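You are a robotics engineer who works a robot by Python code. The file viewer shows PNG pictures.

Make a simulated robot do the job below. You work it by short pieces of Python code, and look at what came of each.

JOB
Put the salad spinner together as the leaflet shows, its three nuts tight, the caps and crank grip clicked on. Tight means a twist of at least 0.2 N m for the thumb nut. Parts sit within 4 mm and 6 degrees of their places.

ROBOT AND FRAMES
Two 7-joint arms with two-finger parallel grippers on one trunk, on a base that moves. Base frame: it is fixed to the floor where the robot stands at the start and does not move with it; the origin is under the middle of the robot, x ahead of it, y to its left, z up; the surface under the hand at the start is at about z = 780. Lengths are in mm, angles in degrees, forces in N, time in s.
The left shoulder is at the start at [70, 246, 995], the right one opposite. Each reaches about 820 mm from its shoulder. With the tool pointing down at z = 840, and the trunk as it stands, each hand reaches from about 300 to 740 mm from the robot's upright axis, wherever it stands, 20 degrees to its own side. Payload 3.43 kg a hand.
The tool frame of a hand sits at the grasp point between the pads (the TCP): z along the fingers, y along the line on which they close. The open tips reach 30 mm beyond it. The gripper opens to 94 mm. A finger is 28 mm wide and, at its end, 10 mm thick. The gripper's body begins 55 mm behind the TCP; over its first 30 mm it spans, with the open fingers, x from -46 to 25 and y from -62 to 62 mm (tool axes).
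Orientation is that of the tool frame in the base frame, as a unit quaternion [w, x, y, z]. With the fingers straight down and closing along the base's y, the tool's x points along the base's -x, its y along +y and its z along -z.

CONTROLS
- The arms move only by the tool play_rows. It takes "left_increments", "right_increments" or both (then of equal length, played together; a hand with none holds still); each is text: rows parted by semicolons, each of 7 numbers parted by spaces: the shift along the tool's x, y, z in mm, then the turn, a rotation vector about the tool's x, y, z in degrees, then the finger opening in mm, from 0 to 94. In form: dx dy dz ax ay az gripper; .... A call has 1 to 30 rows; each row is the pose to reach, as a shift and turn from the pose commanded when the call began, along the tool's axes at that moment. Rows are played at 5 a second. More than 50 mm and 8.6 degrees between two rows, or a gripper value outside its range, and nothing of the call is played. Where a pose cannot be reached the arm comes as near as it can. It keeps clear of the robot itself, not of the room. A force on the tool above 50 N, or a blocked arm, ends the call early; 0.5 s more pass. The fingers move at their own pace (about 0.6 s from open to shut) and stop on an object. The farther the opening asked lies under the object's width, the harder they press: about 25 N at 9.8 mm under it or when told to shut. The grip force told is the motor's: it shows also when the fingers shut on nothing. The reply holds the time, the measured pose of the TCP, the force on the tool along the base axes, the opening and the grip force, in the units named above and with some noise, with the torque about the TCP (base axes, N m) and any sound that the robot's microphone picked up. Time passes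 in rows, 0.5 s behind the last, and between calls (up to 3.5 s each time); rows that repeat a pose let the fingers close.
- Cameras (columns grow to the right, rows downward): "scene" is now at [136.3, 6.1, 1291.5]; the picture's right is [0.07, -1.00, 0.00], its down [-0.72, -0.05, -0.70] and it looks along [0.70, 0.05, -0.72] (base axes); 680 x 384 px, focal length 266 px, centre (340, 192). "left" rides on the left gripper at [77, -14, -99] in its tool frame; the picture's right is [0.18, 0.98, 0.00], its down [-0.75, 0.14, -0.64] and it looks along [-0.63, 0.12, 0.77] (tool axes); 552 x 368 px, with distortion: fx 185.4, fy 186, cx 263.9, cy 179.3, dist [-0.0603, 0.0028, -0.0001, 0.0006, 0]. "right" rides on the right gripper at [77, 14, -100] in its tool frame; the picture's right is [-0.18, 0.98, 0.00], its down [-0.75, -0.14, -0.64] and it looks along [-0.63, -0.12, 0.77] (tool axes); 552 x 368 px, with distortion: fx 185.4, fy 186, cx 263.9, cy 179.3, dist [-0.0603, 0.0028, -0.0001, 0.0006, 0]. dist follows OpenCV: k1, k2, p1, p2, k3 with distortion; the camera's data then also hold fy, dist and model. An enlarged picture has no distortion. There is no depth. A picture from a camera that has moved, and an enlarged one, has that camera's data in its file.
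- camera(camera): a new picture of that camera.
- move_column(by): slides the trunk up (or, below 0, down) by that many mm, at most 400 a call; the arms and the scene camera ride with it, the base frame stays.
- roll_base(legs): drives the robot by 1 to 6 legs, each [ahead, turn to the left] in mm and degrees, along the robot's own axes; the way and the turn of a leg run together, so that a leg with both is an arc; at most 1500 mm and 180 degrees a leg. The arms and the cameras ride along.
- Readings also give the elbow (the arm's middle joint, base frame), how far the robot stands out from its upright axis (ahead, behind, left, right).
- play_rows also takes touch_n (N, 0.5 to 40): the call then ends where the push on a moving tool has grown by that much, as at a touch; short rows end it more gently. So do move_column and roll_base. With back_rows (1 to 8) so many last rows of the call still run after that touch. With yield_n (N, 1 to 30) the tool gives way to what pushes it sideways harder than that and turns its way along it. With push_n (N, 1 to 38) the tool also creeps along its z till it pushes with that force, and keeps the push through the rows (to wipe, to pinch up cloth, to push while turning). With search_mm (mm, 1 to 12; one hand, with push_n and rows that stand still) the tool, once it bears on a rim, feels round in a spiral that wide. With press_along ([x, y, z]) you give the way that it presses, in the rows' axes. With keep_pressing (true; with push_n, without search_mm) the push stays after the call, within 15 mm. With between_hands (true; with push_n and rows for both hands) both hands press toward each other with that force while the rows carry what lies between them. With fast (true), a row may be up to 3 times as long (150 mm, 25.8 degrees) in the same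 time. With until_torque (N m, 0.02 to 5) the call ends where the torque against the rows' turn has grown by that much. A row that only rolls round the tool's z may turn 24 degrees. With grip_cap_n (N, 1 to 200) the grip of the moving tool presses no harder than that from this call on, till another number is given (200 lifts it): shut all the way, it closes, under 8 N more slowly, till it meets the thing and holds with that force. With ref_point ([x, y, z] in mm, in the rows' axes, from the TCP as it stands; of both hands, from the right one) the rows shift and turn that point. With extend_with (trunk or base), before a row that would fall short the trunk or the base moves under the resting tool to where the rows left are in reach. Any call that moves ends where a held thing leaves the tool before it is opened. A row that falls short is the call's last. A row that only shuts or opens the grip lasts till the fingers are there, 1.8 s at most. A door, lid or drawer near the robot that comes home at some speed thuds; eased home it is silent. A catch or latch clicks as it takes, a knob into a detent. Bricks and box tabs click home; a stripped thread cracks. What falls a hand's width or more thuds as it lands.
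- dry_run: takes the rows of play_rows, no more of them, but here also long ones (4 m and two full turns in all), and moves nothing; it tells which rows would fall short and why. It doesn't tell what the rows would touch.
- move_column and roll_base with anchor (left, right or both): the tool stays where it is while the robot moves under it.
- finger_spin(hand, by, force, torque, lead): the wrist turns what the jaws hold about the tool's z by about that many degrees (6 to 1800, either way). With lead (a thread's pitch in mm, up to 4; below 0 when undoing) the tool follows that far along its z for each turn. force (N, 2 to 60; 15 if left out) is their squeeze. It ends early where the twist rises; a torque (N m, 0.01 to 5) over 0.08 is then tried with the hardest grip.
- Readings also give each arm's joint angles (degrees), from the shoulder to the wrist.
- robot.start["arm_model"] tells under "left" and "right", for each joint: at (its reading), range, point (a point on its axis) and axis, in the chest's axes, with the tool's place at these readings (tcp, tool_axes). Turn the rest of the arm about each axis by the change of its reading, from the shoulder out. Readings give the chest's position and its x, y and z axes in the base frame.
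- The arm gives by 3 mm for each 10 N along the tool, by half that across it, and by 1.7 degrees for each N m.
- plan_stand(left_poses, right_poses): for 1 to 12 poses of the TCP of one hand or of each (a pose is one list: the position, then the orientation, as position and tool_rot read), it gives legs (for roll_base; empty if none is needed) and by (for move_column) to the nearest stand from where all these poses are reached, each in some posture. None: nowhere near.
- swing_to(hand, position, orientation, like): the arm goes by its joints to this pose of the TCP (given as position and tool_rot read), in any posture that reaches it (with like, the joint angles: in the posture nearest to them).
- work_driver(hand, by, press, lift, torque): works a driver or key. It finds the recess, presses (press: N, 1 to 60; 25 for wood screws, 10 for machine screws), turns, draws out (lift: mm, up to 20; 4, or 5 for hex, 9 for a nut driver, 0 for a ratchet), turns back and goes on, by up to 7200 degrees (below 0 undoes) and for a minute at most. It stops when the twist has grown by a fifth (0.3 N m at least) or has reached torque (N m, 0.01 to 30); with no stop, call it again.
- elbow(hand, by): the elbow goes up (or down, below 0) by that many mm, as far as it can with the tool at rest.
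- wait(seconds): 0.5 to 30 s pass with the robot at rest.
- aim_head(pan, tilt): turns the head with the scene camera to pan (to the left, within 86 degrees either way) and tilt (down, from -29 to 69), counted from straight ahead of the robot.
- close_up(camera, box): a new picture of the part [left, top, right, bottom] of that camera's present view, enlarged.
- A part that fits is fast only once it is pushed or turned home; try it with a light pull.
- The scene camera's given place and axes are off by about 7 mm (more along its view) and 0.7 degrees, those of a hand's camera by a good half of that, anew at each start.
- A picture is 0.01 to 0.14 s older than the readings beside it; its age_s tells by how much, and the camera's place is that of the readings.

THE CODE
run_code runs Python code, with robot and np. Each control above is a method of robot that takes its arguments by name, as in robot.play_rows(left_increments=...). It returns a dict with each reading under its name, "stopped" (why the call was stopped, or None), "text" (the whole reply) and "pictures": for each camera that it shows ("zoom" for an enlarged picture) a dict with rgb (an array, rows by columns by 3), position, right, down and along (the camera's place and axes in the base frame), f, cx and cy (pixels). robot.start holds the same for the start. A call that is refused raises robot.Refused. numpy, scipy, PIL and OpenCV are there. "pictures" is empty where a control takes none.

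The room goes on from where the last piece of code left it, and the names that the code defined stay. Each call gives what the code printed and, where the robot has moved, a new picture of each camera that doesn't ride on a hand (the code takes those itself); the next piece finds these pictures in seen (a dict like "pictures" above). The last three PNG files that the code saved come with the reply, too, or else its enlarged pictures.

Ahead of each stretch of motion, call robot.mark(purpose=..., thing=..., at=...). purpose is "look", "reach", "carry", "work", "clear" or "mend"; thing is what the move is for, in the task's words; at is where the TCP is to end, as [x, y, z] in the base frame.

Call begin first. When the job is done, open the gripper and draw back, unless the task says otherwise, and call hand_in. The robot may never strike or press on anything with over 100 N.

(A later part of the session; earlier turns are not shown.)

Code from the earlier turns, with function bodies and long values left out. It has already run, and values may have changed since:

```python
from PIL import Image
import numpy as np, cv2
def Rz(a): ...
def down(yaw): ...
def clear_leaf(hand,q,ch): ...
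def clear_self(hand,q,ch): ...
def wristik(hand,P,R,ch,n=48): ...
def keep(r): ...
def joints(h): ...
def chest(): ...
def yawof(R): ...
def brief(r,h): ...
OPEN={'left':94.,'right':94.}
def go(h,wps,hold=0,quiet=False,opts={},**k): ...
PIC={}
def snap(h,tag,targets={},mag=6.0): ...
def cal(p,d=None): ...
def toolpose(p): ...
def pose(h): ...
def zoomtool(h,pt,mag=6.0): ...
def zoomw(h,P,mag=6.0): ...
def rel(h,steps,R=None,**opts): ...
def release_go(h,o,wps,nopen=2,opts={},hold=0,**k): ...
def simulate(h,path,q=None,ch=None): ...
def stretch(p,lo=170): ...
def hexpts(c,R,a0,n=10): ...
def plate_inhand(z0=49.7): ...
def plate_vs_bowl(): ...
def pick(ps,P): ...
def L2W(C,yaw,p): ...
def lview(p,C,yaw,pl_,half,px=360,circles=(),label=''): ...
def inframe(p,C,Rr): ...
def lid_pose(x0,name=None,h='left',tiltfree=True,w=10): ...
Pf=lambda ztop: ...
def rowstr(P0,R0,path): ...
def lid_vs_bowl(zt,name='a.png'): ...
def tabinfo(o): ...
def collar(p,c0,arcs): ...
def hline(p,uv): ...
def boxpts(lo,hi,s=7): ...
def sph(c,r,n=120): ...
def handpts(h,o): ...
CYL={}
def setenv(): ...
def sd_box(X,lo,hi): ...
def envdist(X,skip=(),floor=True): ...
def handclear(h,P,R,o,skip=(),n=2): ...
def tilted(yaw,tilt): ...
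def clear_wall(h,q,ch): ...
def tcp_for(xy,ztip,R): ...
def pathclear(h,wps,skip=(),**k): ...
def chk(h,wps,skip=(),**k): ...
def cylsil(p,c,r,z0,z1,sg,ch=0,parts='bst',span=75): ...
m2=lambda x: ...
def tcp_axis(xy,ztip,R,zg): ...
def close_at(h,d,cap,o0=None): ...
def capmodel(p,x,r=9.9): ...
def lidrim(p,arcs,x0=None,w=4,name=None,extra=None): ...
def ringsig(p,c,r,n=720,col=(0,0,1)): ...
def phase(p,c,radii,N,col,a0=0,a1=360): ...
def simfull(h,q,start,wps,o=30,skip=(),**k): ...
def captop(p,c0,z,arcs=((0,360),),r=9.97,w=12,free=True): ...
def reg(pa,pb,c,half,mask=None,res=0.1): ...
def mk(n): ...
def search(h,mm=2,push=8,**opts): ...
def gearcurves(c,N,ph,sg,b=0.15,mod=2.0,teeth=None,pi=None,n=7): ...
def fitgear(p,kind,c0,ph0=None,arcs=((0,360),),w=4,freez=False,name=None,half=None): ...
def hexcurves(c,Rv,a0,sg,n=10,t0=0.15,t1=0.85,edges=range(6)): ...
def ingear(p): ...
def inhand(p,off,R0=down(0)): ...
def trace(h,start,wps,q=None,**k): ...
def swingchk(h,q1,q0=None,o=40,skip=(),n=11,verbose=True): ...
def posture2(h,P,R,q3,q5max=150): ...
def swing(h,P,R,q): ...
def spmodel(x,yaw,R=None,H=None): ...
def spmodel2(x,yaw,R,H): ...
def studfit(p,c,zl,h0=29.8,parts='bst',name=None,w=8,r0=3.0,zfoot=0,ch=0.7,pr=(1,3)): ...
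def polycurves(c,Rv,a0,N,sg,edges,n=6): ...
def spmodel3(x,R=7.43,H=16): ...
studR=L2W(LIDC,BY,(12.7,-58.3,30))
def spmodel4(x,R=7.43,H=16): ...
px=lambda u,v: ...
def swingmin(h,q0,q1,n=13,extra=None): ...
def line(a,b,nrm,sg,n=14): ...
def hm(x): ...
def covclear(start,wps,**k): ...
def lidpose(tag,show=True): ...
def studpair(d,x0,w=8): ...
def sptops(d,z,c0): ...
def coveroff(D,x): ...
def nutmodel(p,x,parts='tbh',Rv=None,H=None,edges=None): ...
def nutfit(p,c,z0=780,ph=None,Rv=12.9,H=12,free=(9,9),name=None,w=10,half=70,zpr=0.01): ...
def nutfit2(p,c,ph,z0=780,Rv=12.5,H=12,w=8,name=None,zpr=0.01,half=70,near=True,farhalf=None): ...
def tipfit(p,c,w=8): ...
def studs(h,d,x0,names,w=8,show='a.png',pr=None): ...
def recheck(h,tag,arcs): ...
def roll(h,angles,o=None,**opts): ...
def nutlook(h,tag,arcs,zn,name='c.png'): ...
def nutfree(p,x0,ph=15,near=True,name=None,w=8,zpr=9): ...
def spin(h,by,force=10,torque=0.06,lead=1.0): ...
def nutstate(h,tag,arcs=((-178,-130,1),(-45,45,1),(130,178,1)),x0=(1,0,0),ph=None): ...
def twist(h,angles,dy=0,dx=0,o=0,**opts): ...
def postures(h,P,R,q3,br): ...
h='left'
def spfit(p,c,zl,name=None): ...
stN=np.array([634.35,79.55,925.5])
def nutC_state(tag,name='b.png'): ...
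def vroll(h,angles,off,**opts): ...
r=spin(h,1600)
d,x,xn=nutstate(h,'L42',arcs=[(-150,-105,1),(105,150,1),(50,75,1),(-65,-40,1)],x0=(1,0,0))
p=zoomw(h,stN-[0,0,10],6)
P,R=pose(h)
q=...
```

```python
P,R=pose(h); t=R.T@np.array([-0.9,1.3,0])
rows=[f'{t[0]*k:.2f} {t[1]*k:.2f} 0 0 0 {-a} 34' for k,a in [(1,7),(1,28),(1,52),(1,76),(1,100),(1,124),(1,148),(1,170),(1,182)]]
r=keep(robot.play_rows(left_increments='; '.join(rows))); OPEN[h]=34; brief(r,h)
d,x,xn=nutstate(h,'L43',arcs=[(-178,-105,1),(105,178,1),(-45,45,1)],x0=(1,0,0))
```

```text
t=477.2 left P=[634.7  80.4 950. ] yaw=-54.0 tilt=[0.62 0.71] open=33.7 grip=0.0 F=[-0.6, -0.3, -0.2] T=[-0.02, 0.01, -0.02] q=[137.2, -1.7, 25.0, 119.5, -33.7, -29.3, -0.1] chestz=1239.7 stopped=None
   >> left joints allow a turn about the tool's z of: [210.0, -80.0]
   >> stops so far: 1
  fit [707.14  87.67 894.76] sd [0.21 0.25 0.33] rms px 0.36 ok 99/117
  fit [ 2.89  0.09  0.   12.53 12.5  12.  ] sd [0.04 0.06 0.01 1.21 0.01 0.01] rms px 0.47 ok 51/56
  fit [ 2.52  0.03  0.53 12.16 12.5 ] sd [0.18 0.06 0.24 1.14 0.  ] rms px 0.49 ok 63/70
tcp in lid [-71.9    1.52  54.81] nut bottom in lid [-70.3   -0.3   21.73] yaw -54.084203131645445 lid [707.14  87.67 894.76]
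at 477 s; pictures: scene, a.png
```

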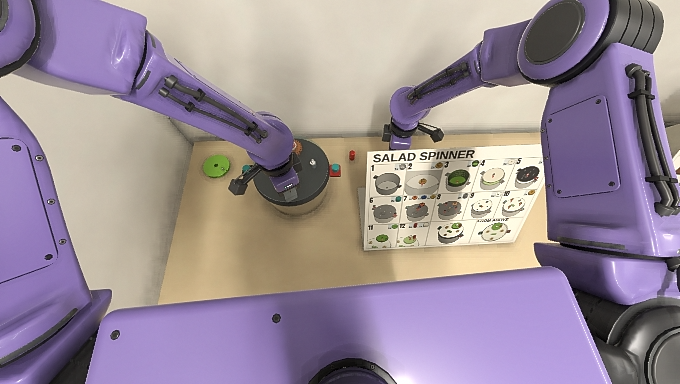

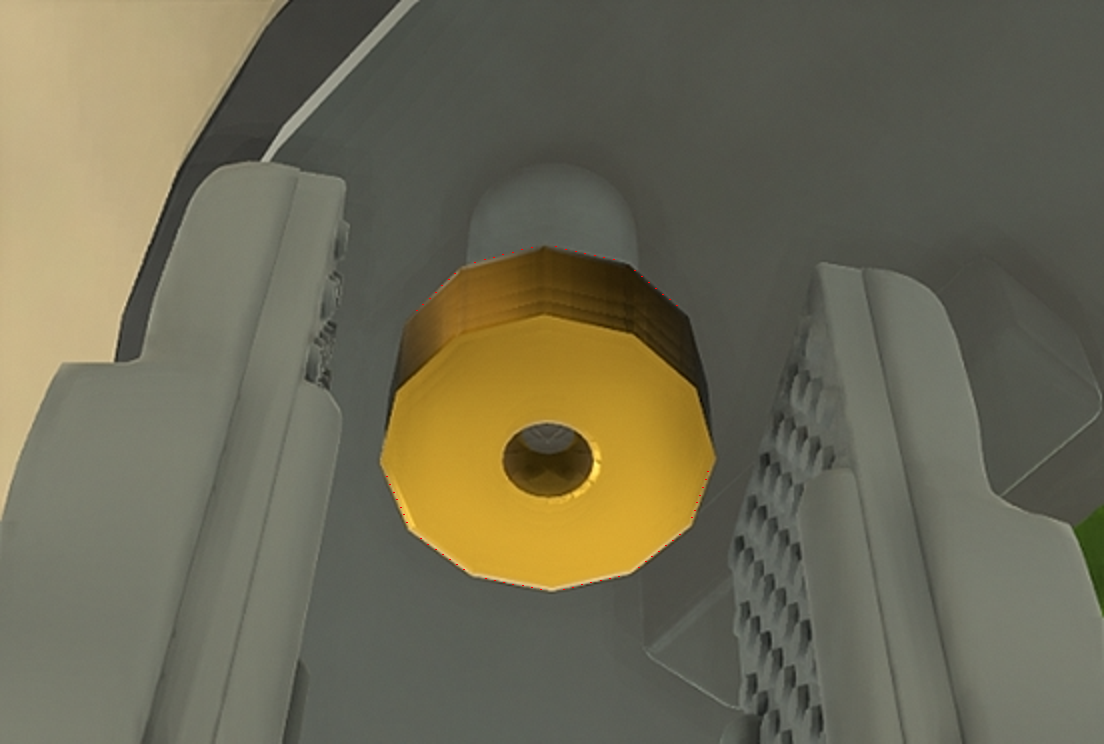

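```python
r=spin(h,500)
d,x,xn=nutstate(h,'L44',arcs=[(-178,-105,1),(105,178,1),(-45,45,1)],x0=(2,0,0))
```

```text
t=501.4 left P=[636.   79.  948.1] yaw=-130.3 tilt=[0.9  0.79] open=37.7 grip=0.0 F=[-0.2, -0.3, -0.6] T=[0.0, -0.02, 0.02] q=[133.7, 4.5, 28.3, 119.5, -46.2, -34.4, -64.8] chestz=1239.7 stopped=the twist at the wrist rose to the torque asked for
   >> left_mean force: [-0.2, 0.11, -0.09]
   >> right_mean force: [0.09, 0.0, 0.08]
   >> stops so far: 1
   >> fingers rolled: 292.0
   >> strokes: 4
   >> stopped: the twist at the wrist rose to the torque asked for
   wall 166 leaf (115, 'body')
  fit [705.96  87.28 894.83] sd [0.17 0.26 0.19] rms px 0.23 ok 74/117
  fit [ 3.14  0.06  0.   14.41 12.61 12.  ] sd [0.04 0.06 0.01 1.11 0.03 0.01] rms px 0.36 ok 56/56
  fit [ 2.26 -0.06  1.32 13.62 12.5 ] sd [0.13 0.04 0.2  0.96 0.  ] rms px 0.38 ok 69/77
tcp in lid [-71.83   0.37  53.31] nut bottom in lid [-72.99  -0.71  20.99] yaw -130.24110231959727 lid [705.96  87.28 894.83]
at 501 s; pictures: scene, a.png
```

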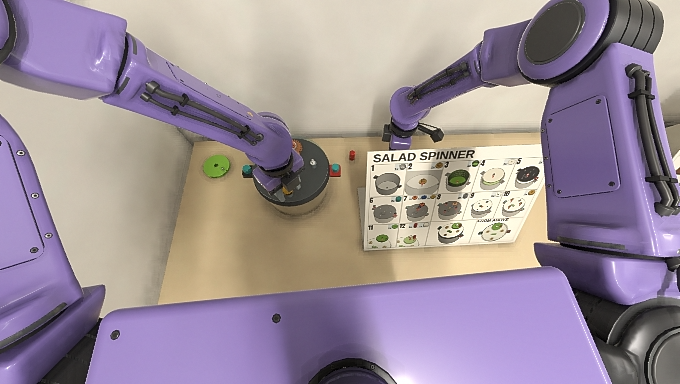

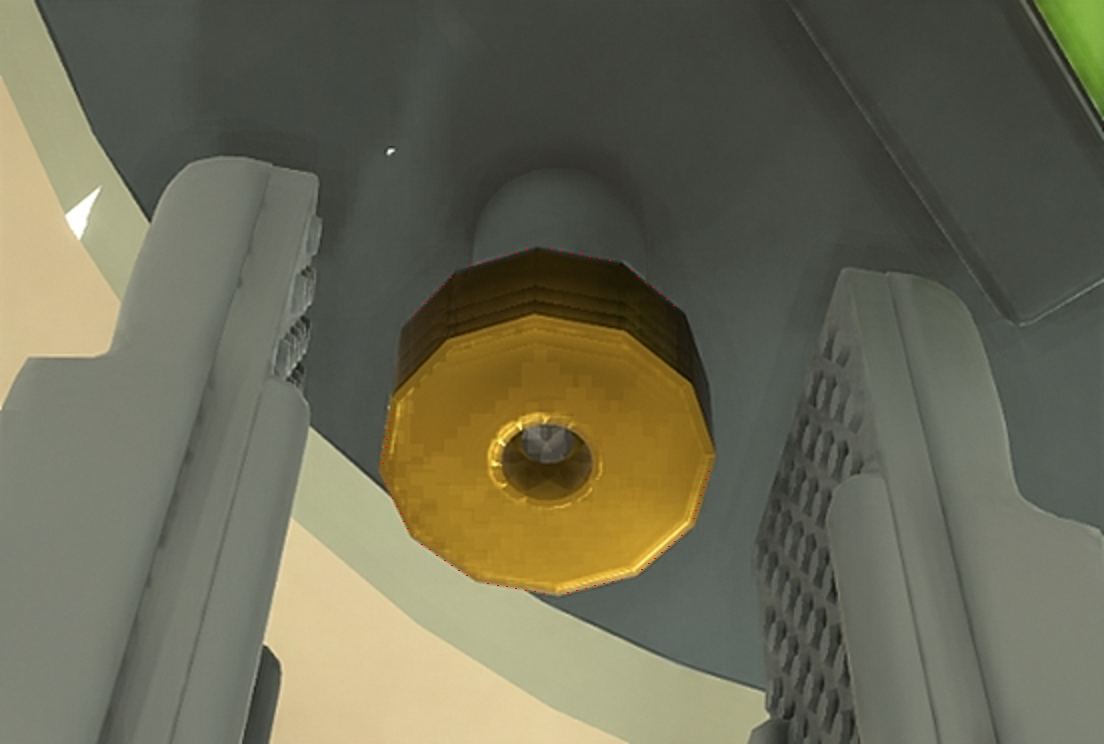

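```python
robot.mark(purpose='work',thing='thumb nut (tighten)',at=[636,79,948.5])
ph0=(xn[3]+yawof(pose(h)[1]))%30
r=twist(h,[0,0,0,0,1]+list(np.arange(2.5,39,1.5)),dx=-0.5,until_torque=0.3,grip_cap_n=200)
d,x,xn=nutstate(h,'L45',arcs=[(-178,-105,1),(105,178,1),(-45,45,1)],x0=(2,0,1.3))
print('nut phase before',ph0,'after',(xn[3]+yawof(pose(h)[1]))%30)
Image.fromarray(d['base']['rgb']).resize((1104,736),Image.LANCZOS).save('b.png')
```

```text
t=509.5 left P=[633.5  79.2 947.3] yaw=-155.0 tilt=[1.27 0.63] open=23.5 grip=24.7 F=[3.3, -1.9, -0.3] T=[-0.07, -0.17, -0.07] q=[131.2, 9.3, 31.0, 119.9, -53.3, -38.6, -82.9] chestz=1239.7 stopped=stopped in row 22 (left hand): the torque grew by the amount asked; the commanded pose is now the measured one
   >> left joints allow a turn about the tool's z of: [110.0, -140.0]
   >> stops so far: 1
   >> stopped in row 22 (left hand): the torque grew by the amount asked; the commanded pose is now the measured one
  fit [707.54  88.27 894.74] sd [0.34 0.24 0.33] rms px 0.16 ok 58/117
  fit [ 1.84  0.14  1.3  17.95 12.5  12.  ] sd [0.03 0.05 0.01 1.08 0.01 0.01] rms px 0.21 ok 54/56
  fit [ 1.92  0.16  1.18 18.11 12.5 ] sd [0.14 0.05 0.2  1.02 0.  ] rms px 0.33 ok 65/77
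tcp in lid [-72.7    0.46  53.17] nut bottom in lid [-73.72  -0.01  20.71] yaw -155.1075191321746 lid [707.54  88.27 894.74]
nut phase before 3.374710982366409 after 12.99791028366269
at 510 s; pictures: scene, a.png, b.png
```

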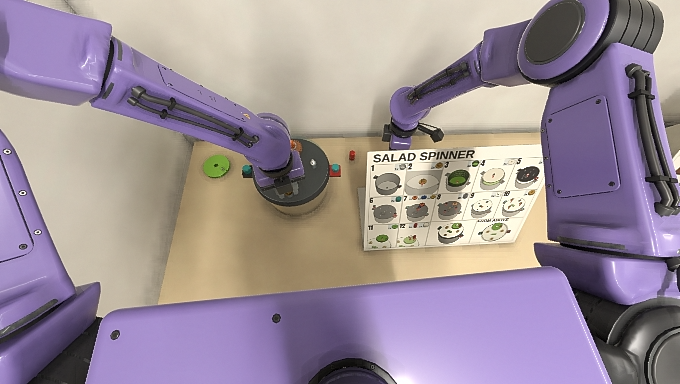

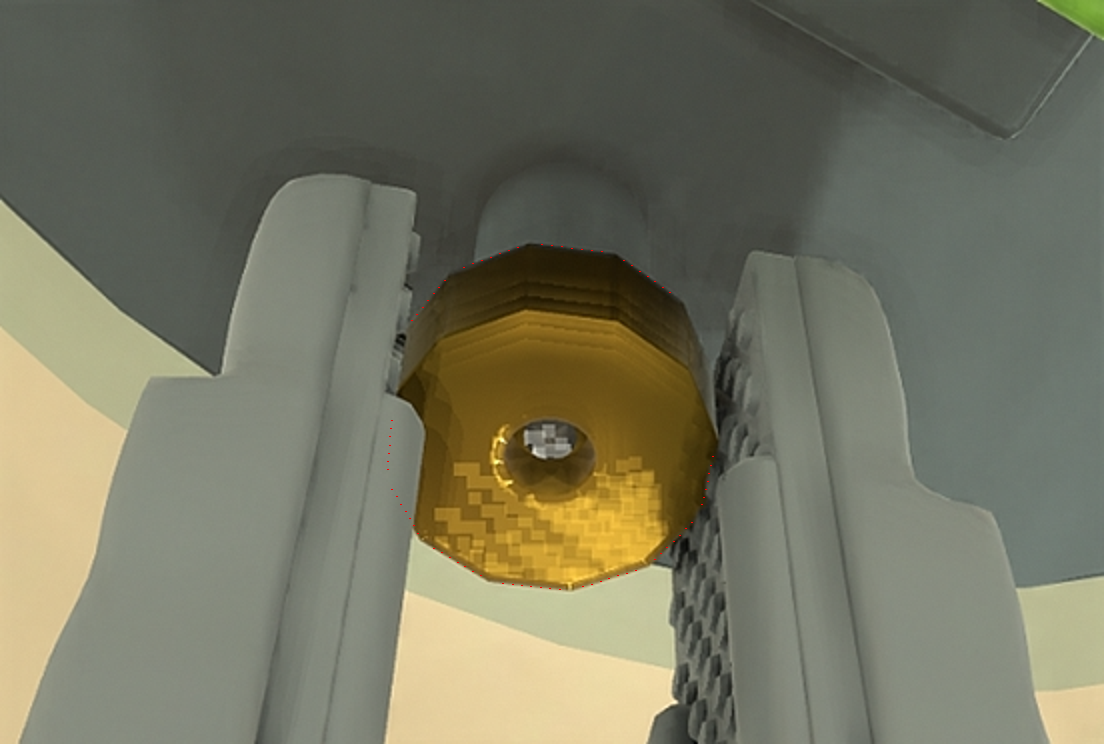

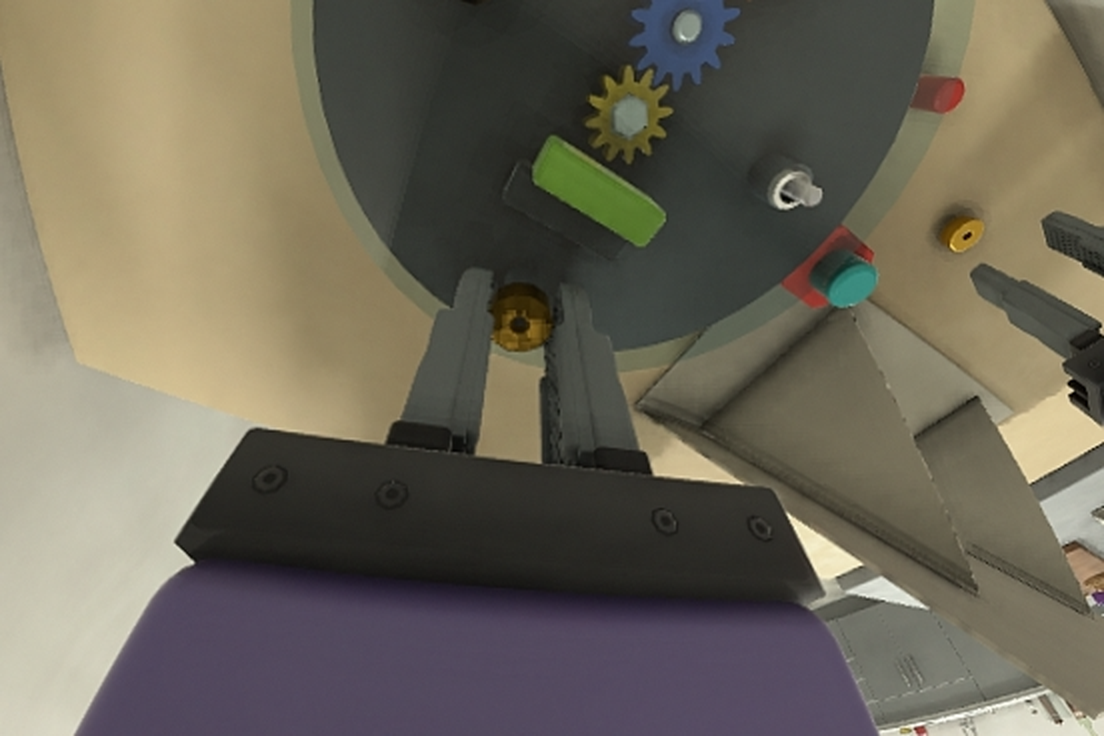

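```python
CYL['nutC']=(634.5,79.5,12.5,915,927.5)
ck=np.array([751.5,351.8])
h='left'
for yaw in (-60,-30,0,30,60):
    R=down(yaw); P=np.array([*ck,813.5])
    print(yaw,handclear(h,P,R,92,('crank',),n=1))
    for q in wristik(h,P,R,chest(),n=24):
        if q[5]<=0 and -35<q[2]<25: print('     ',q.round(),'own',clear_self(h,q,chest()),'wall',clear_wall(h,q,chest()))
Image.fromarray(PIC['L26']['crank']['rgb']).resize((1104,736),Image.LANCZOS).save('a.png')
Image.fromarray(PIC['L26']['crankH']['rgb']).resize((1104,736),Image.LANCZOS).save('b.png')
```

```text
-60 ([(24.9, 'leftwall')], [(54.3, 'backwall')])
      [ 95.  -8. -30.  66.  62. -49. -95.] own 276 wall 17
      [ 98.  -2. -20.  66.  45. -44. -89.] own 282 wall 17
      [100.   5. -10.  66.  26. -41. -81.] own 289 wall 17
      [100.  12.   0.  66.   6. -40. -70.] own 296 wall 17
      [100.  19.  10.  66. -12. -42. -60.] own 301 wall 17
      [ 98.  26.  20.  66. -27. -45. -50.] own 306 wall 17
-30 ([(58.0, 'leftwall')], [(63.3, 'leftwall')])
      [ 95.  -8. -30.  66.  62. -49. -65.] own 276 wall 48
      [ 98.  -2. -20.  66.  45. -44. -59.] own 282 wall 48
      [100.   5. -10.  66.  26. -41. -51.] own 289 wall 48
      [100.  12.   0.  66.   6. -40. -40.] own 296 wall 48
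      [100.  19.  10.  66. -12. -42. -30.] own 301 wall 48
      [ 98.  26.  20.  66. -27. -45. -20.] own 306 wall 48
0 ([(63.3, 'backwall')], [(57.4, 'leftwall')])
      [ 95.  -8. -30.  66.  62. -49. -35.] own 276 wall 48
      [ 98.  -2. -20.  66.  45. -44. -29.] own 282 wall 48
      [100.   5. -10.  66.  26. -41. -21.] own 289 wall 48
      [100.  12.   0.  66.   6. -40. -10.] own 296 wall 48
      [100.  19.  10.  66. -12. -42.   0.] own 301 wall 48
      [ 98.  26.  20.  66. -27. -45.  10.] own 306 wall 48
30 ([(60.2, 'leftwall')], [(57.9, 'leftwall')])
      [ 95.  -8. -30.  66.  62. -49.  -5.] own 276 wall 47
      [ 98.  -2. -20.  66.  45. -44.   1.] own 282 wall 47
      [100.   5. -10.  66.  26. -41.   9.] own 289 wall 47
      [100.  12.   0.  66.   6. -40.  20.] own 296 wall 47
      [100.  19.  10.  66. -12. -42.  30.] own 301 wall 47
      [ 98.  26.  20.  66. -27. -45.  40.] own 306 wall 47
60 ([(37.8, 'tab')], [(59.7, 'backwall')])
      [ 95.  -8. -30.  66.  62. -49.  25.] own 276 wall 47
      [ 98.  -2. -20.  66.  45. -44.  31.] own 282 wall 47
      [100.   5. -10.  66.  26. -41.  39.] own 289 wall 47
      [100.  12.   0.  66.   6. -40.  50.] own 296 wall 48
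      [100.  19.  10.  66. -12. -42.  60.] own 301 wall 48
      [ 98.  26.  20.  66. -27. -45.  70.] own 306 wall 47
at 510 s; pictures: a.png, b.png
```

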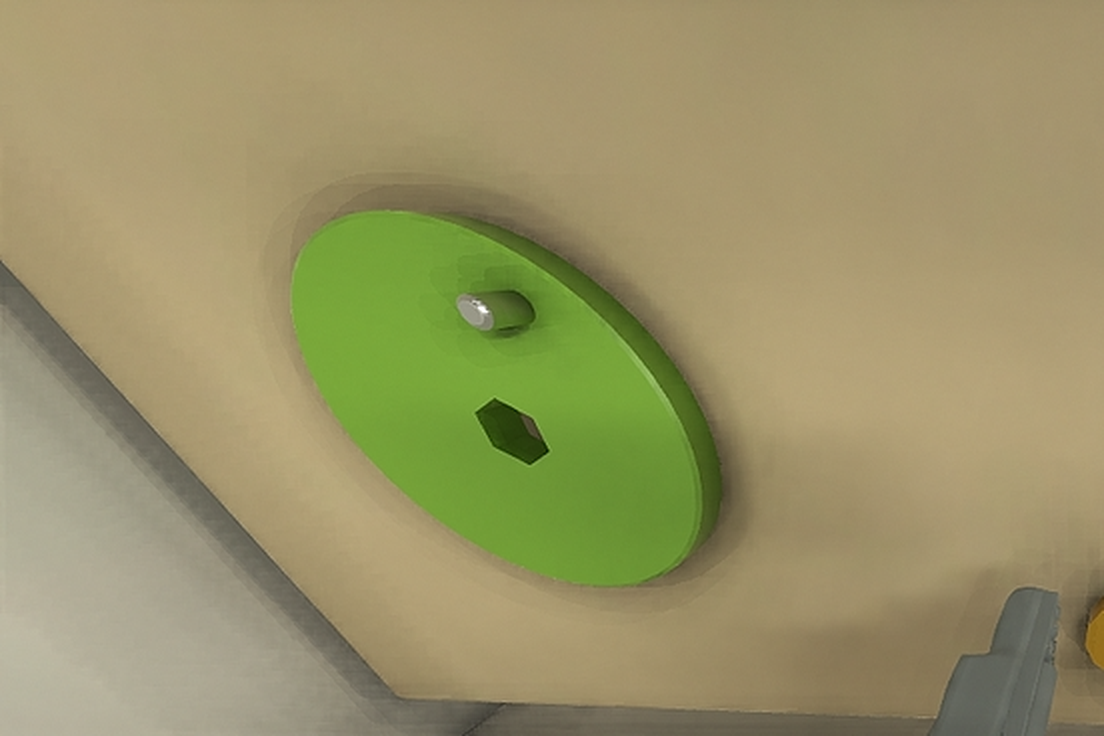

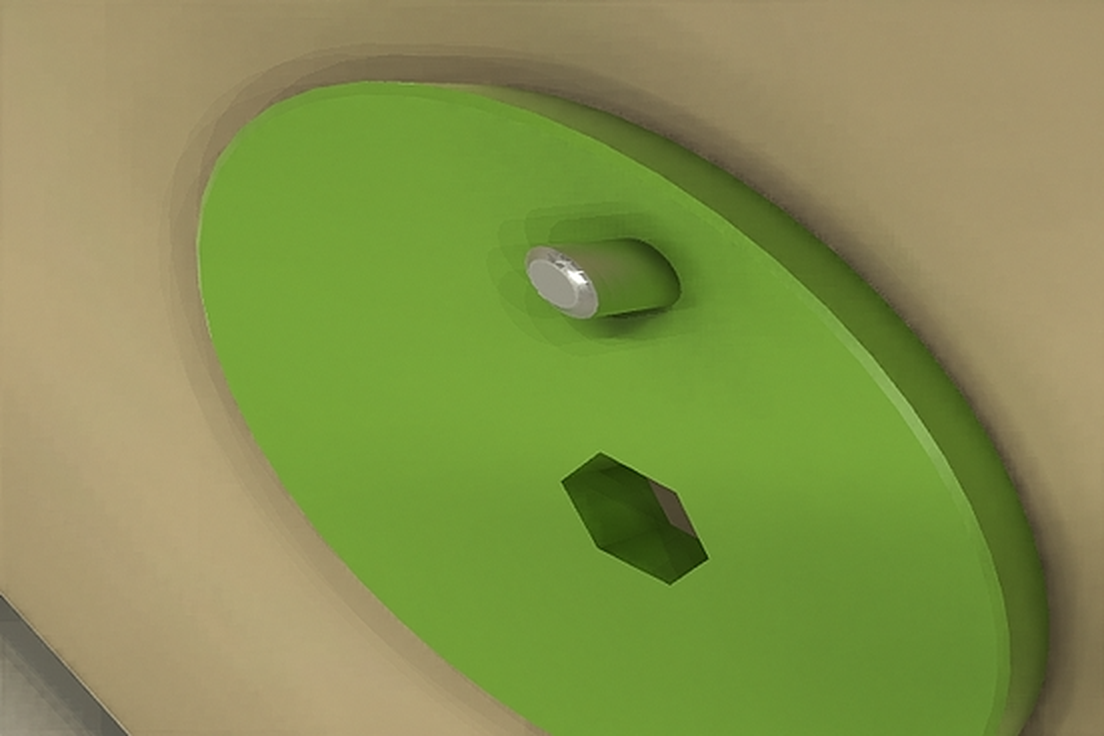

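```python
h='left'; P0,R0=pose(h)
wps=[(P0+[0,0,32],down(-150),36),((690,175,1000),down(-95),60),((738,310,975),down(-35),90),((745,345,885),down(-20),94)]
qe=trace(h,(P0,R0),wps,astep=8)
OPEN[h]=34; print(chk(h,wps,skip=('nutC','studN','spN','cover'),astep=8)); OPEN[h]=0
```

```text
[635.  79. 964.] [133.  11.  32. 120. -49. -41. -83.] 176 (111, 'body') 135 0.0
    [642.  91. 979.] [135.  14.  32. 119. -45. -44. -83.] 179 (122, 'body') 122 0.0
    [647. 100. 983.] [136.  14.  30. 119. -42. -44. -78.] 180 (132, 'body') 122 0.0
    [653. 111. 986.] [137.  14.  28. 118. -40. -44. -74.] 182 (145, 'body') 120 0.0
    [661. 124. 989.] [137.  14.  26. 116. -37. -44. -71.] 186 (161, 'body') 117 0.0
    [669. 138. 992.] [138.  14.  24. 115. -34. -44. -67.] 189 (178, 'body') 116 0.0
    [676. 151. 994.] [139.  14.  22. 113. -32. -44. -64.] 193 (196, 'body') 115 0.0
    [683. 165. 996.] [139.  14.  20. 112. -29. -44. -60.] 198 (215, 'body') 115 0.0
    [690. 180. 996.] [139.  14.  18. 110. -26. -45. -57.] 202 (235, 'body') 114 0.0
    [697. 197. 995.] [138.  14.  16. 108. -24. -45. -53.] 208 (251, 'body') 113 0.0
    [704. 214. 993.] [138.  14.  14. 106. -21. -45. -49.] 215 (263, 'body') 110 0.0
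    [710. 232. 989.] [137.  14.  12. 103. -19. -45. -46.] 222 (275, 'body') 101 0.0
    [717. 250. 986.] [136.  15.  10. 101. -16. -45. -42.] 229 (288, 'body') 93 0.0
    [723. 267. 983.] [134.  15.   8.  98. -14. -46. -38.] 237 (301, 'body') 86 0.0
    [729. 284. 978.] [133.  15.   6.  95. -11. -46. -34.] 245 (314, 'body') 79 0.0
    [733. 298. 971.] [131.  15.   5.  93.  -9. -46. -30.] 252 (326, 'body') 75 0.0
    [739. 316. 952.] [127.  15.   3.  88.  -7. -46. -27.] 264 (343, 'body') 70 0.0
    [742. 331. 921.] [121.  16.   3.  84.  -6. -44. -25.] 276 (359, 'body') 67 0.0
    [744. 341. 896.] [117.  16.   3.  80.  -5. -43. -23.] 284 (371, 'body') 64 0.0
    [745. 345. 885.] [114.  16.   3.  78.  -4. -42. -22.] 288 (377, 'body') 59 0.0
(20, {'leaf': (111, 'body'), 'own': 176, 'wall': 59, 'err': 0.0, 'q': array([114.,  16.,   3.,  78.,  -5., -42., -22.])}, 'every row is in reach') ('body', (68.4, 'leftwall', 19), 'fingers', (17.0, 'ch0', 1))
True
at 510 s; pictures: scene
```

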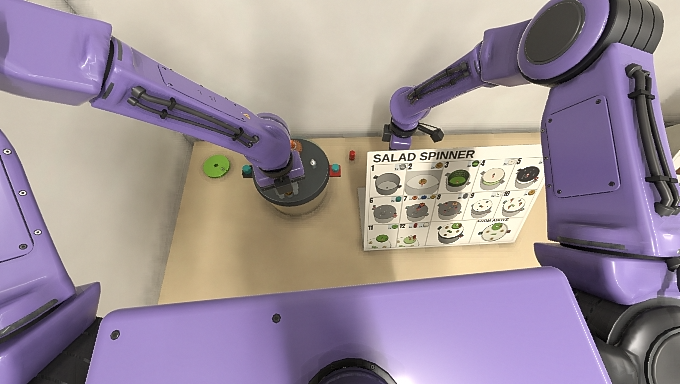

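```python
robot.mark(purpose='reach',thing='crank',at=[751.5,351.8,813.5])
wps=[(P0+[0,0,32],down(-150),36),((690,175,1000),down(-95),60),((738,310,975),down(-35),90),((748,348,872),down(-20),94)]
release_go(h,35,wps,nopen=2,astep=8)
print('wall',clear_wall(h,joints(h),chest()))
d=snap(h,'L46'); d['crank']=zoomw(h,(*ck,791),3); d['hex']=zoomw(h,(*ck,791),6)
Image.fromarray(d['base']['rgb']).resize((1104,736),Image.LANCZOS).save('b.png')
Image.fromarray(d['crank']['rgb']).resize((1104,736),Image.LANCZOS).save('c.png')
```

```text
t=514.8 left P=[745.1 348.4 872.5] yaw=-19.7 tilt=[-0.45  0.08] open=93.1 grip=0.1 F=[-0.2, -1.0, -0.2] T=[0.01, 0.0, 0.02] q=[112.3, 16.2, 2.3, 76.6, -3.4, -42.0, -22.9] chestz=1239.7 stopped=None
   >> left joints allow a turn about the tool's z of: [180.0, -230.0]
   >> stops so far: 1
   leaflet clearance (384, 'body')
wall 54
at 515 s; pictures: scene, b.png, c.png
```

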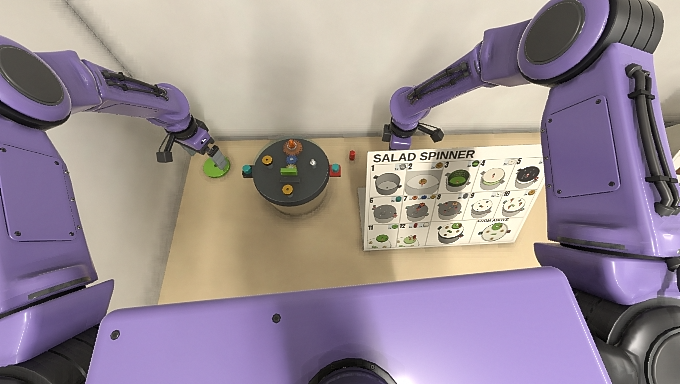

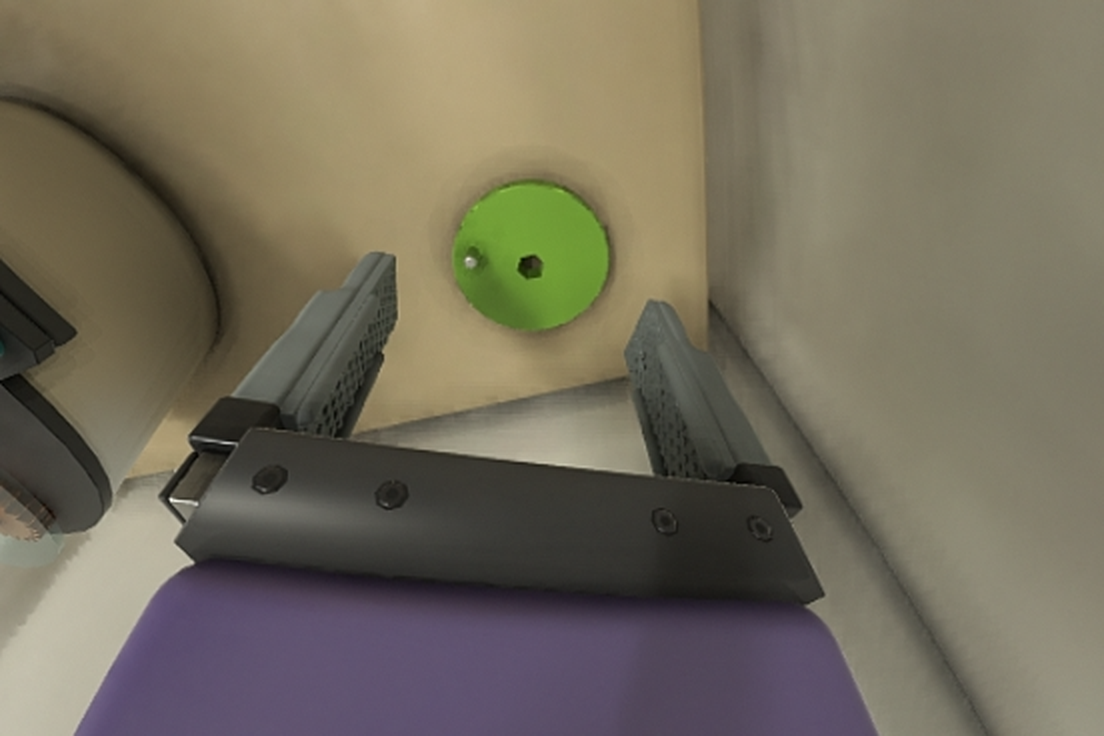

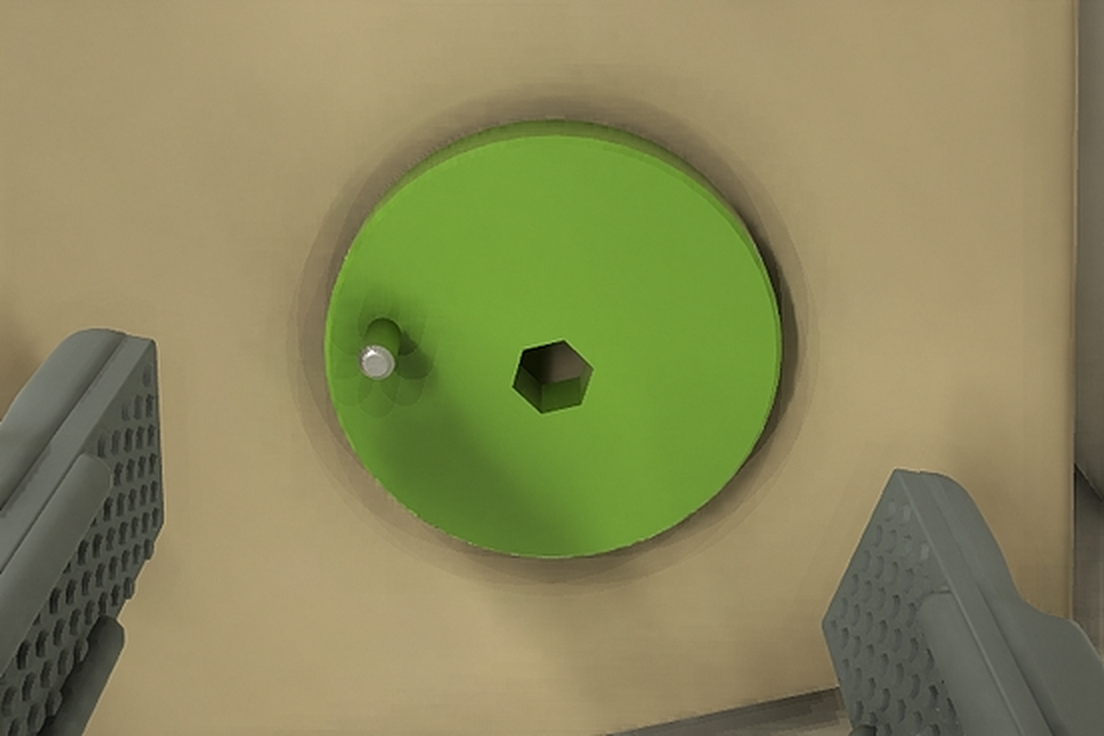

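```python
h='right'; nB=np.array([819.1,-188.1]); Rb=down(96.3); PgB=np.array([*nB,813.6])
P0,R0=pose(h); print(P0,yawof(R0))
q=trace(h,(P0,R0),[(PgB,Rb,32)])
Ps=np.array([studR[0],studR[1],952.])
for qq in wristik(h,Ps,down(96),chest(),n=24):
    if qq[5]<=0: print('     ',qq.round(),'own',clear_self(h,qq,chest()),'leaf',clear_leaf(h,qq,chest()))
print('path')
q=trace(h,(PgB,Rb),[((819,-186,880),Rb,0),((805,-120,965),Rb,0),((770,-10,995),Rb,0),(Ps+[0,0,35],Rb,0)],q=q)
```

```text
[ 820.91 -187.78  859.84] 88.22837315312486
    [ 820. -188.  844.] [110.   8.  15.  85. -26. -35. -41.] 258 (28, 'body') 54 0.0
    [ 820. -188.  829.] [107.   8.  16.  83. -27. -34. -43.] 260 (25, 'body') 54 0.0
    [ 819. -188.  814.] [105.   8.  16.  81. -29. -34. -45.] 261 (23, 'body') 55 0.0
      [125. -18.  30.  84. -10. -49. -23.] own 198 leaf (20, 'cam')
      [118.  -9.  40.  84. -29. -56.  -9.] own 217 leaf (20, 'cam')
      [110.  -1.  50.  84. -43. -65.   2.] own 229 leaf (20, 'cam')
      [102.   5.  60.  84. -53. -74.   9.] own 236 leaf (20, 'cam')
      [ 94.   8.  70.  84. -60. -84.  14.] own 239 leaf (20, 'cam')
      [ 85.  11.  80.  84. -66. -94.  18.] own 237 leaf (20, 'cam')
      [  76.   11.   90.   84.  -70. -104.   21.] own 232 leaf (20, 'cam')
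      [  68.   11.  100.   84.  -75. -114.   24.] own 224 leaf (20, 'cam')
      [  59.    8.  110.   84.  -79. -124.   26.] own 214 leaf (11, 'fore')
      [  51.    5.  120.   84.  -83. -135.   28.] own 204 leaf (-3, 'fore')
path
    [ 819. -188.  829.] [107.   8.  16.  83. -29. -35. -45.] 260 (25, 'body') 55 0.0
    [ 819. -186.  857.] [112.   9.  16.  87. -28. -36. -44.] 256 (27, 'body') 55 0.0
    [ 817. -176.  888.] [117.   8.  17.  90. -26. -39. -43.] 250 (30, 'body') 55 0.0
    [ 813. -158.  916.] [121.   7.  19.  92. -24. -42. -41.] 242 (32, 'body') 57 0.0
    [ 808. -137.  942.] [124.   5.  21.  92. -22. -45. -38.] 234 (33, 'body') 58 0.0
    [ 802. -111.  962.] [126.   3.  23.  92. -19. -48. -35.] 226 (27, 'body') 61 0.0
    [793. -82. 975.] [127.  -0.  25.  91. -17. -50. -32.] 220 (25, 'body') 65 0.0
    [783. -51. 984.] [127.  -4.  28.  89. -15. -52. -29.] 217 (33, 'body') 71 0.0
    [771. -21. 990.] [127.  -7.  30.  87. -13. -54. -26.] 213 (52, 'body') 78 0.0
    [753.   7. 992.] [128. -11.  32.  86. -12. -55. -23.] 206 (43, 'cam') 92 0.0
    [735.  24. 989.] [128. -14.  33.  86. -11. -54. -21.] 198 (38, 'cam') 107 0.0
    [727.  32. 987.] [128. -15.  34.  86. -11. -53. -20.] 194 (38, 'cam') 114 0.0
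at 515 s; pictures: none, as the robot has not moved
```

```python
h='right'; Ps=np.array([studR[0],studR[1],949.])
for q3 in (45,60):
    q=postures(h,Ps,down(90),q3,-1); print('q3',q3)
    for yaw in range(90,-170,-20):
        s=simulate(h,[(Ps,down(yaw),0)],q=q); q=s['q']; print('  ',yaw,s)
```

```text
q3 45
   90 {'leaf': (17, 'cam'), 'own': 224, 'wall': 114, 'err': 0.0, 'q': array([113.,  -5.,  45.,  84., -37., -60.,   3.])}
   70 {'leaf': (26, 'cam'), 'own': 219, 'wall': 116, 'err': 0.0, 'q': array([116.,  -8.,  41.,  84., -32., -57.,  19.])}
   50 {'leaf': (49, 'cam'), 'own': 214, 'wall': 123, 'err': 0.0, 'q': array([119., -11.,  38.,  84., -26., -54.,  35.])}
   30 {'leaf': (75, 'body'), 'own': 208, 'wall': 128, 'err': 0.0, 'q': array([121., -14.,  34.,  84., -20., -51.,  50.])}
   10 {'leaf': (65, 'body'), 'own': 201, 'wall': 128, 'err': 0.0, 'q': array([123., -17.,  31.,  84., -13., -49.,  65.])}
   -10 {'leaf': (59, 'body'), 'own': 195, 'wall': 127, 'err': 0.0, 'q': array([125., -20.,  28.,  84.,  -6., -48.,  80.])}
   -30 {'leaf': (59, 'body'), 'own': 193, 'wall': 124, 'err': 0.0, 'q': array([126., -21.,  28.,  84.,  -4., -48., 100.])}
   -50 {'leaf': (65, 'body'), 'own': 192, 'wall': 117, 'err': 0.0, 'q': array([126., -22.,  27.,  84.,  -3., -48., 118.])}
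   -70 {'leaf': (74, 'body'), 'own': 191, 'wall': 114, 'err': 0.0, 'q': array([126., -22.,  27.,  84.,  -2., -47., 138.])}
   -90 {'leaf': (86, 'body'), 'own': 191, 'wall': 116, 'err': 0.0, 'q': array([126., -22.,  27.,  84.,  -2., -47., 158.])}
   -110 {'leaf': (81, 'flange'), 'own': 191, 'wall': 103, 'err': 8.8, 'q': array([127., -22.,  25.,  85.,   3., -46., 172.])}
   -130 {'leaf': (60, 'flange'), 'own': 187, 'wall': 85, 'err': 33.9, 'q': array([130., -22.,  21.,  90.,  18., -39., 172.])}
   -150 {'leaf': (37, 'flange'), 'own': 180, 'wall': 81, 'err': 55.2, 'q': array([132., -22.,  19.,  96.,  33., -31., 172.])}
q3 60
   90 {'leaf': (17, 'cam'), 'own': 237, 'wall': 114, 'err': 0.0, 'q': array([101.,   4.,  60.,  84., -53., -74.,  15.])}
   70 {'leaf': (26, 'cam'), 'own': 235, 'wall': 116, 'err': 0.0, 'q': array([104.,   3.,  56.,  84., -50., -71.,  33.])}
   50 {'leaf': (49, 'cam'), 'own': 232, 'wall': 123, 'err': 0.0, 'q': array([107.,   1.,  53.,  84., -47., -68.,  50.])}
   30 {'leaf': (75, 'body'), 'own': 229, 'wall': 128, 'err': 0.0, 'q': array([110.,  -1.,  50.,  84., -43., -64.,  67.])}
   10 {'leaf': (65, 'body'), 'own': 225, 'wall': 128, 'err': 0.0, 'q': array([113.,  -4.,  46.,  84., -38., -61.,  84.])}
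   -10 {'leaf': (59, 'body'), 'own': 221, 'wall': 128, 'err': 0.0, 'q': array([115.,  -7.,  42.,  84., -33., -57., 100.])}
   -30 {'leaf': (59, 'body'), 'own': 215, 'wall': 124, 'err': 0.0, 'q': array([118., -10.,  39.,  84., -27., -54., 116.])}
   -50 {'leaf': (65, 'body'), 'own': 209, 'wall': 117, 'err': 0.0, 'q': array([121., -13.,  35.,  84., -21., -52., 131.])}
   -70 {'leaf': (74, 'body'), 'own': 203, 'wall': 114, 'err': 0.0, 'q': array([123., -17.,  32.,  84., -14., -50., 146.])}
   -90 {'leaf': (86, 'body'), 'own': 196, 'wall': 116, 'err': 0.0, 'q': array([125., -20.,  29.,  84.,  -7., -48., 161.])}
   -110 {'leaf': (81, 'flange'), 'own': 190, 'wall': 103, 'err': 7.8, 'q': array([127., -22.,  25.,  85.,   3., -46., 172.])}
   -130 {'leaf': (60, 'flange'), 'own': 187, 'wall': 85, 'err': 33.9, 'q': array([130., -22.,  21.,  90.,  18., -39., 172.])}
   -150 {'leaf': (37, 'flange'), 'own': 180, 'wall': 81, 'err': 55.2, 'q': array([132., -22.,  19.,  96.,  33., -31., 172.])}
at 515 s; pictures: none, as the robot has not moved
```

```python
h='right'
robot.mark(purpose='reach',thing='thumb nut',at=[819.1,-188.1,813.6])
r=go(h,[(PgB+[0,0,16],Rb,34),(PgB,Rb,32)],step=14,opts=dict(touch_n=4))
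d=snap(h,'R38'); d['nut']=zoomw(h,(*nB,786),5)
xn=nutfit2(cal(d['nut']),nB,21.3,name='a.png',zpr=1.0,half=50)
P,R=toolpose(d['nut']); print('nut in tool',R.T@(np.array(xn[:3])-P),'yaw',yawof(R))
```

```text
t=517.2 right P=[ 819.6 -189.5  814. ] yaw=96.3 tilt=[-0.25  0.07] open=32.5 grip=0.1 F=[0.4, 0.3, 0.2] T=[0.01, -0.01, 0.01] q=[104.9, 7.6, 15.9, 81.8, -28.7, -33.9, -45.7] chestz=1239.7 stopped=None
   >> right joints allow a turn about the tool's z of: [230.0, -150.0]
   >> stops so far: 1
   leaflet clearance (21, 'body')
  fit [ 818.12 -188.48  779.76   21.27] sd [0.07 0.13 0.23 1.09] rms px 0.18 ok 42/42
nut in tool [-0.38  0.1  34.31] yaw 96.51785597108264
at 517 s; pictures: scene, a.png
```

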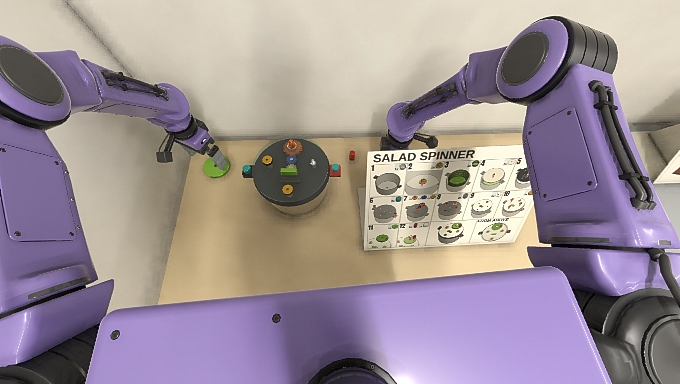

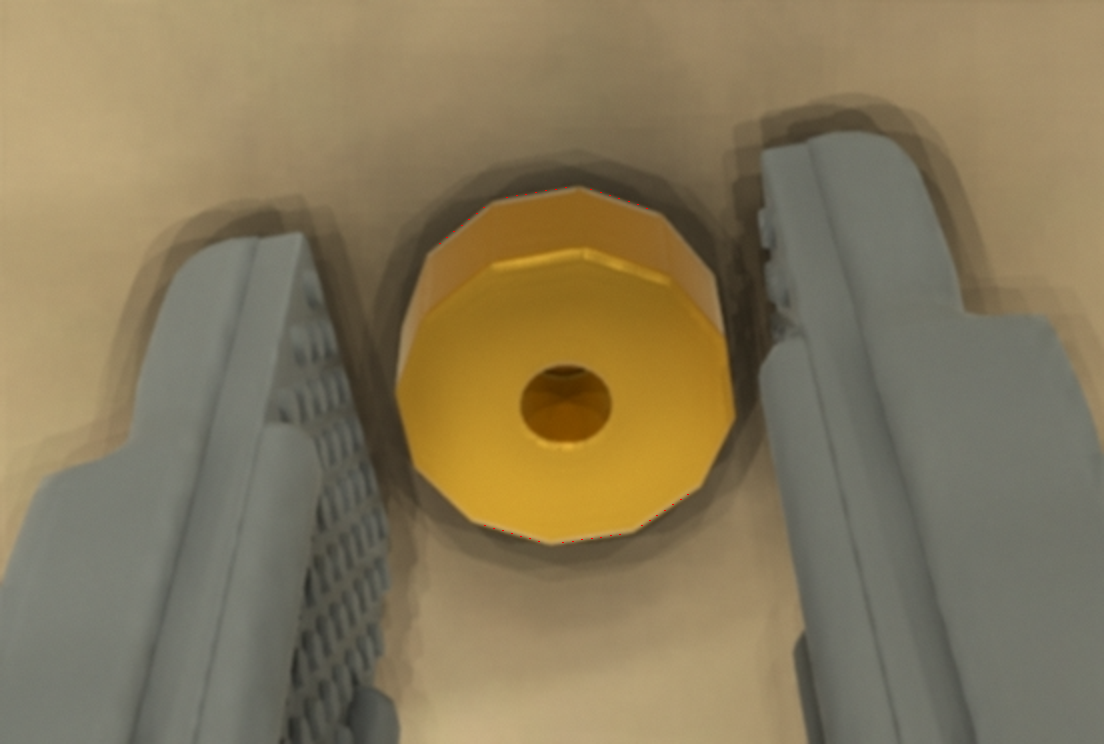

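```python
close_at(h,(0,0,0),12)
p=zoomtool(h,(0,0,34),5); offB=np.array([0,0,34.2])
xiB=nutfree(inhand(p,offB),(0,0,0),ph=15,name='a.png',w=6)
P0,R0=pose(h)
wps=[((820,-186,880),Rb,0),((810,-125,968),Rb,0),((790,-45,1003),Rb,0)]
print(chk(h,wps,skip=('nutB',))); q=trace(h,(P0,R0),wps)
PtB=np.array([studR[0],studR[1],925.7+34.2+28]); RtB=down(45)
q1=postures(h,PtB,RtB,56,-1); print(q1.round()); swingchk(h,q1,q,o=24)
```

```text
t=518.4 right P=[ 819.8 -189.2  813.9] yaw=96.5 tilt=[0.15 0.17] open=23.7 grip=12.3 F=[-0.8, 1.0, 0.2] T=[0.01, -0.03, -0.03] q=[105.0, 7.5, 15.7, 82.0, -28.9, -33.3, -45.6] chestz=1239.7 stopped=None
   >> left_mean force: [0.0, -0.41, -0.27]
   >> right_mean force: [0.02, -0.14, 0.16]
   >> right joints allow a turn about the tool's z of: [230.0, -150.0]
   >> stops so far: 1
  fit [ 0.18 -0.21  0.13 14.88 12.5 ] sd [0.13 0.05 0.21 0.97 0.  ] rms px 0.40 ok 67/77
(9, {'leaf': (25, 'body'), 'own': 217, 'wall': 54, 'err': 0.0, 'q': array([128.,  -4.,  29.,  87., -13., -56., -29.])}, 'every row is in reach') ('body', (40.6, 'leaflet', 0), 'fingers', (68.1, 'leaflet', 0))
True
    [ 820. -187.  831.] [108.   8.  16.  84. -28. -35. -45.] 260 (25, 'body') 54 0.0
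    [ 820. -186.  861.] [112.   9.  16.  87. -27. -37. -45.] 256 (29, 'body') 54 0.0
    [ 818. -174.  893.] [117.   8.  17.  90. -25. -40. -43.] 249 (32, 'body') 54 0.0
    [ 815. -156.  923.] [121.   7.  19.  91. -23. -43. -41.] 241 (36, 'body') 54 0.0
    [ 811. -135.  950.] [125.   5.  21.  92. -20. -46. -38.] 233 (34, 'body') 55 0.0
    [ 806. -109.  972.] [127.   3.  23.  91. -18. -50. -36.] 226 (32, 'body') 57 0.0
    [799. -79. 988.] [128.  -0.  26.  90. -15. -52. -33.] 220 (34, 'body') 59 0.0
    [793. -56. 998.] [128.  -3.  28.  88. -13. -55. -31.] 218 (43, 'body') 62 0.0
    [ 790.  -45. 1003.] [128.  -4.  28.  87. -12. -56. -30.] 217 (49, 'body') 63 0.0
[111.   3.  56.  86. -44. -72.  56.]
   [787. -49. 997.] leaf 44 own 217 wall 65 [-1. -1.] 97 (43.9, 'leaflet') (64.0, 'cover')
   [776. -40. 992.] leaf 45 own 219 wall 73 [-2. -1.] 92 (40.4, 'leaflet') (52.7, 'cover')
   [767. -31. 988.] leaf 42 own 220 wall 80 [-2. -2.] 87 (44.7, 'leaflet') (44.4, 'cover')
   [758. -23. 985.] leaf 32 own 222 wall 87 [-3. -2.] 83 (41.4, 'leaflet') (39.6, 'cover')
   [751. -15. 983.] leaf 24 own 223 wall 94 [-3. -2.] 78 (34.1, 'leaflet') (37.1, 'cover')
   [744.  -7. 982.] leaf 21 own 224 wall 100 [-3. -2.] 73 (30.6, 'leaflet') (31.3, 'studR')
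   [738.   1. 981.] leaf 24 own 225 wall 106 [-3. -2.] 68 (33.5, 'leaflet') (27.2, 'studR')
   [734.   9. 982.] leaf 31 own 226 wall 111 [-2. -2.] 62 (40.9, 'leaflet') (26.1, 'studR')
   [730.  17. 983.] leaf 41 own 227 wall 116 [-2. -1.] 57 (51.4, 'leaflet') (27.3, 'studR')
   [728.  25. 985.] leaf 54 own 228 wall 121 [-1. -1.] 51 (64.1, 'leaflet') (29.8, 'studR')
   [727.  32. 988.] leaf 67 own 229 wall 125 [0. 0.] 45 (77.7, 'leaflet') (33.6, 'studR')
at 518 s; pictures: scene, a.png
```

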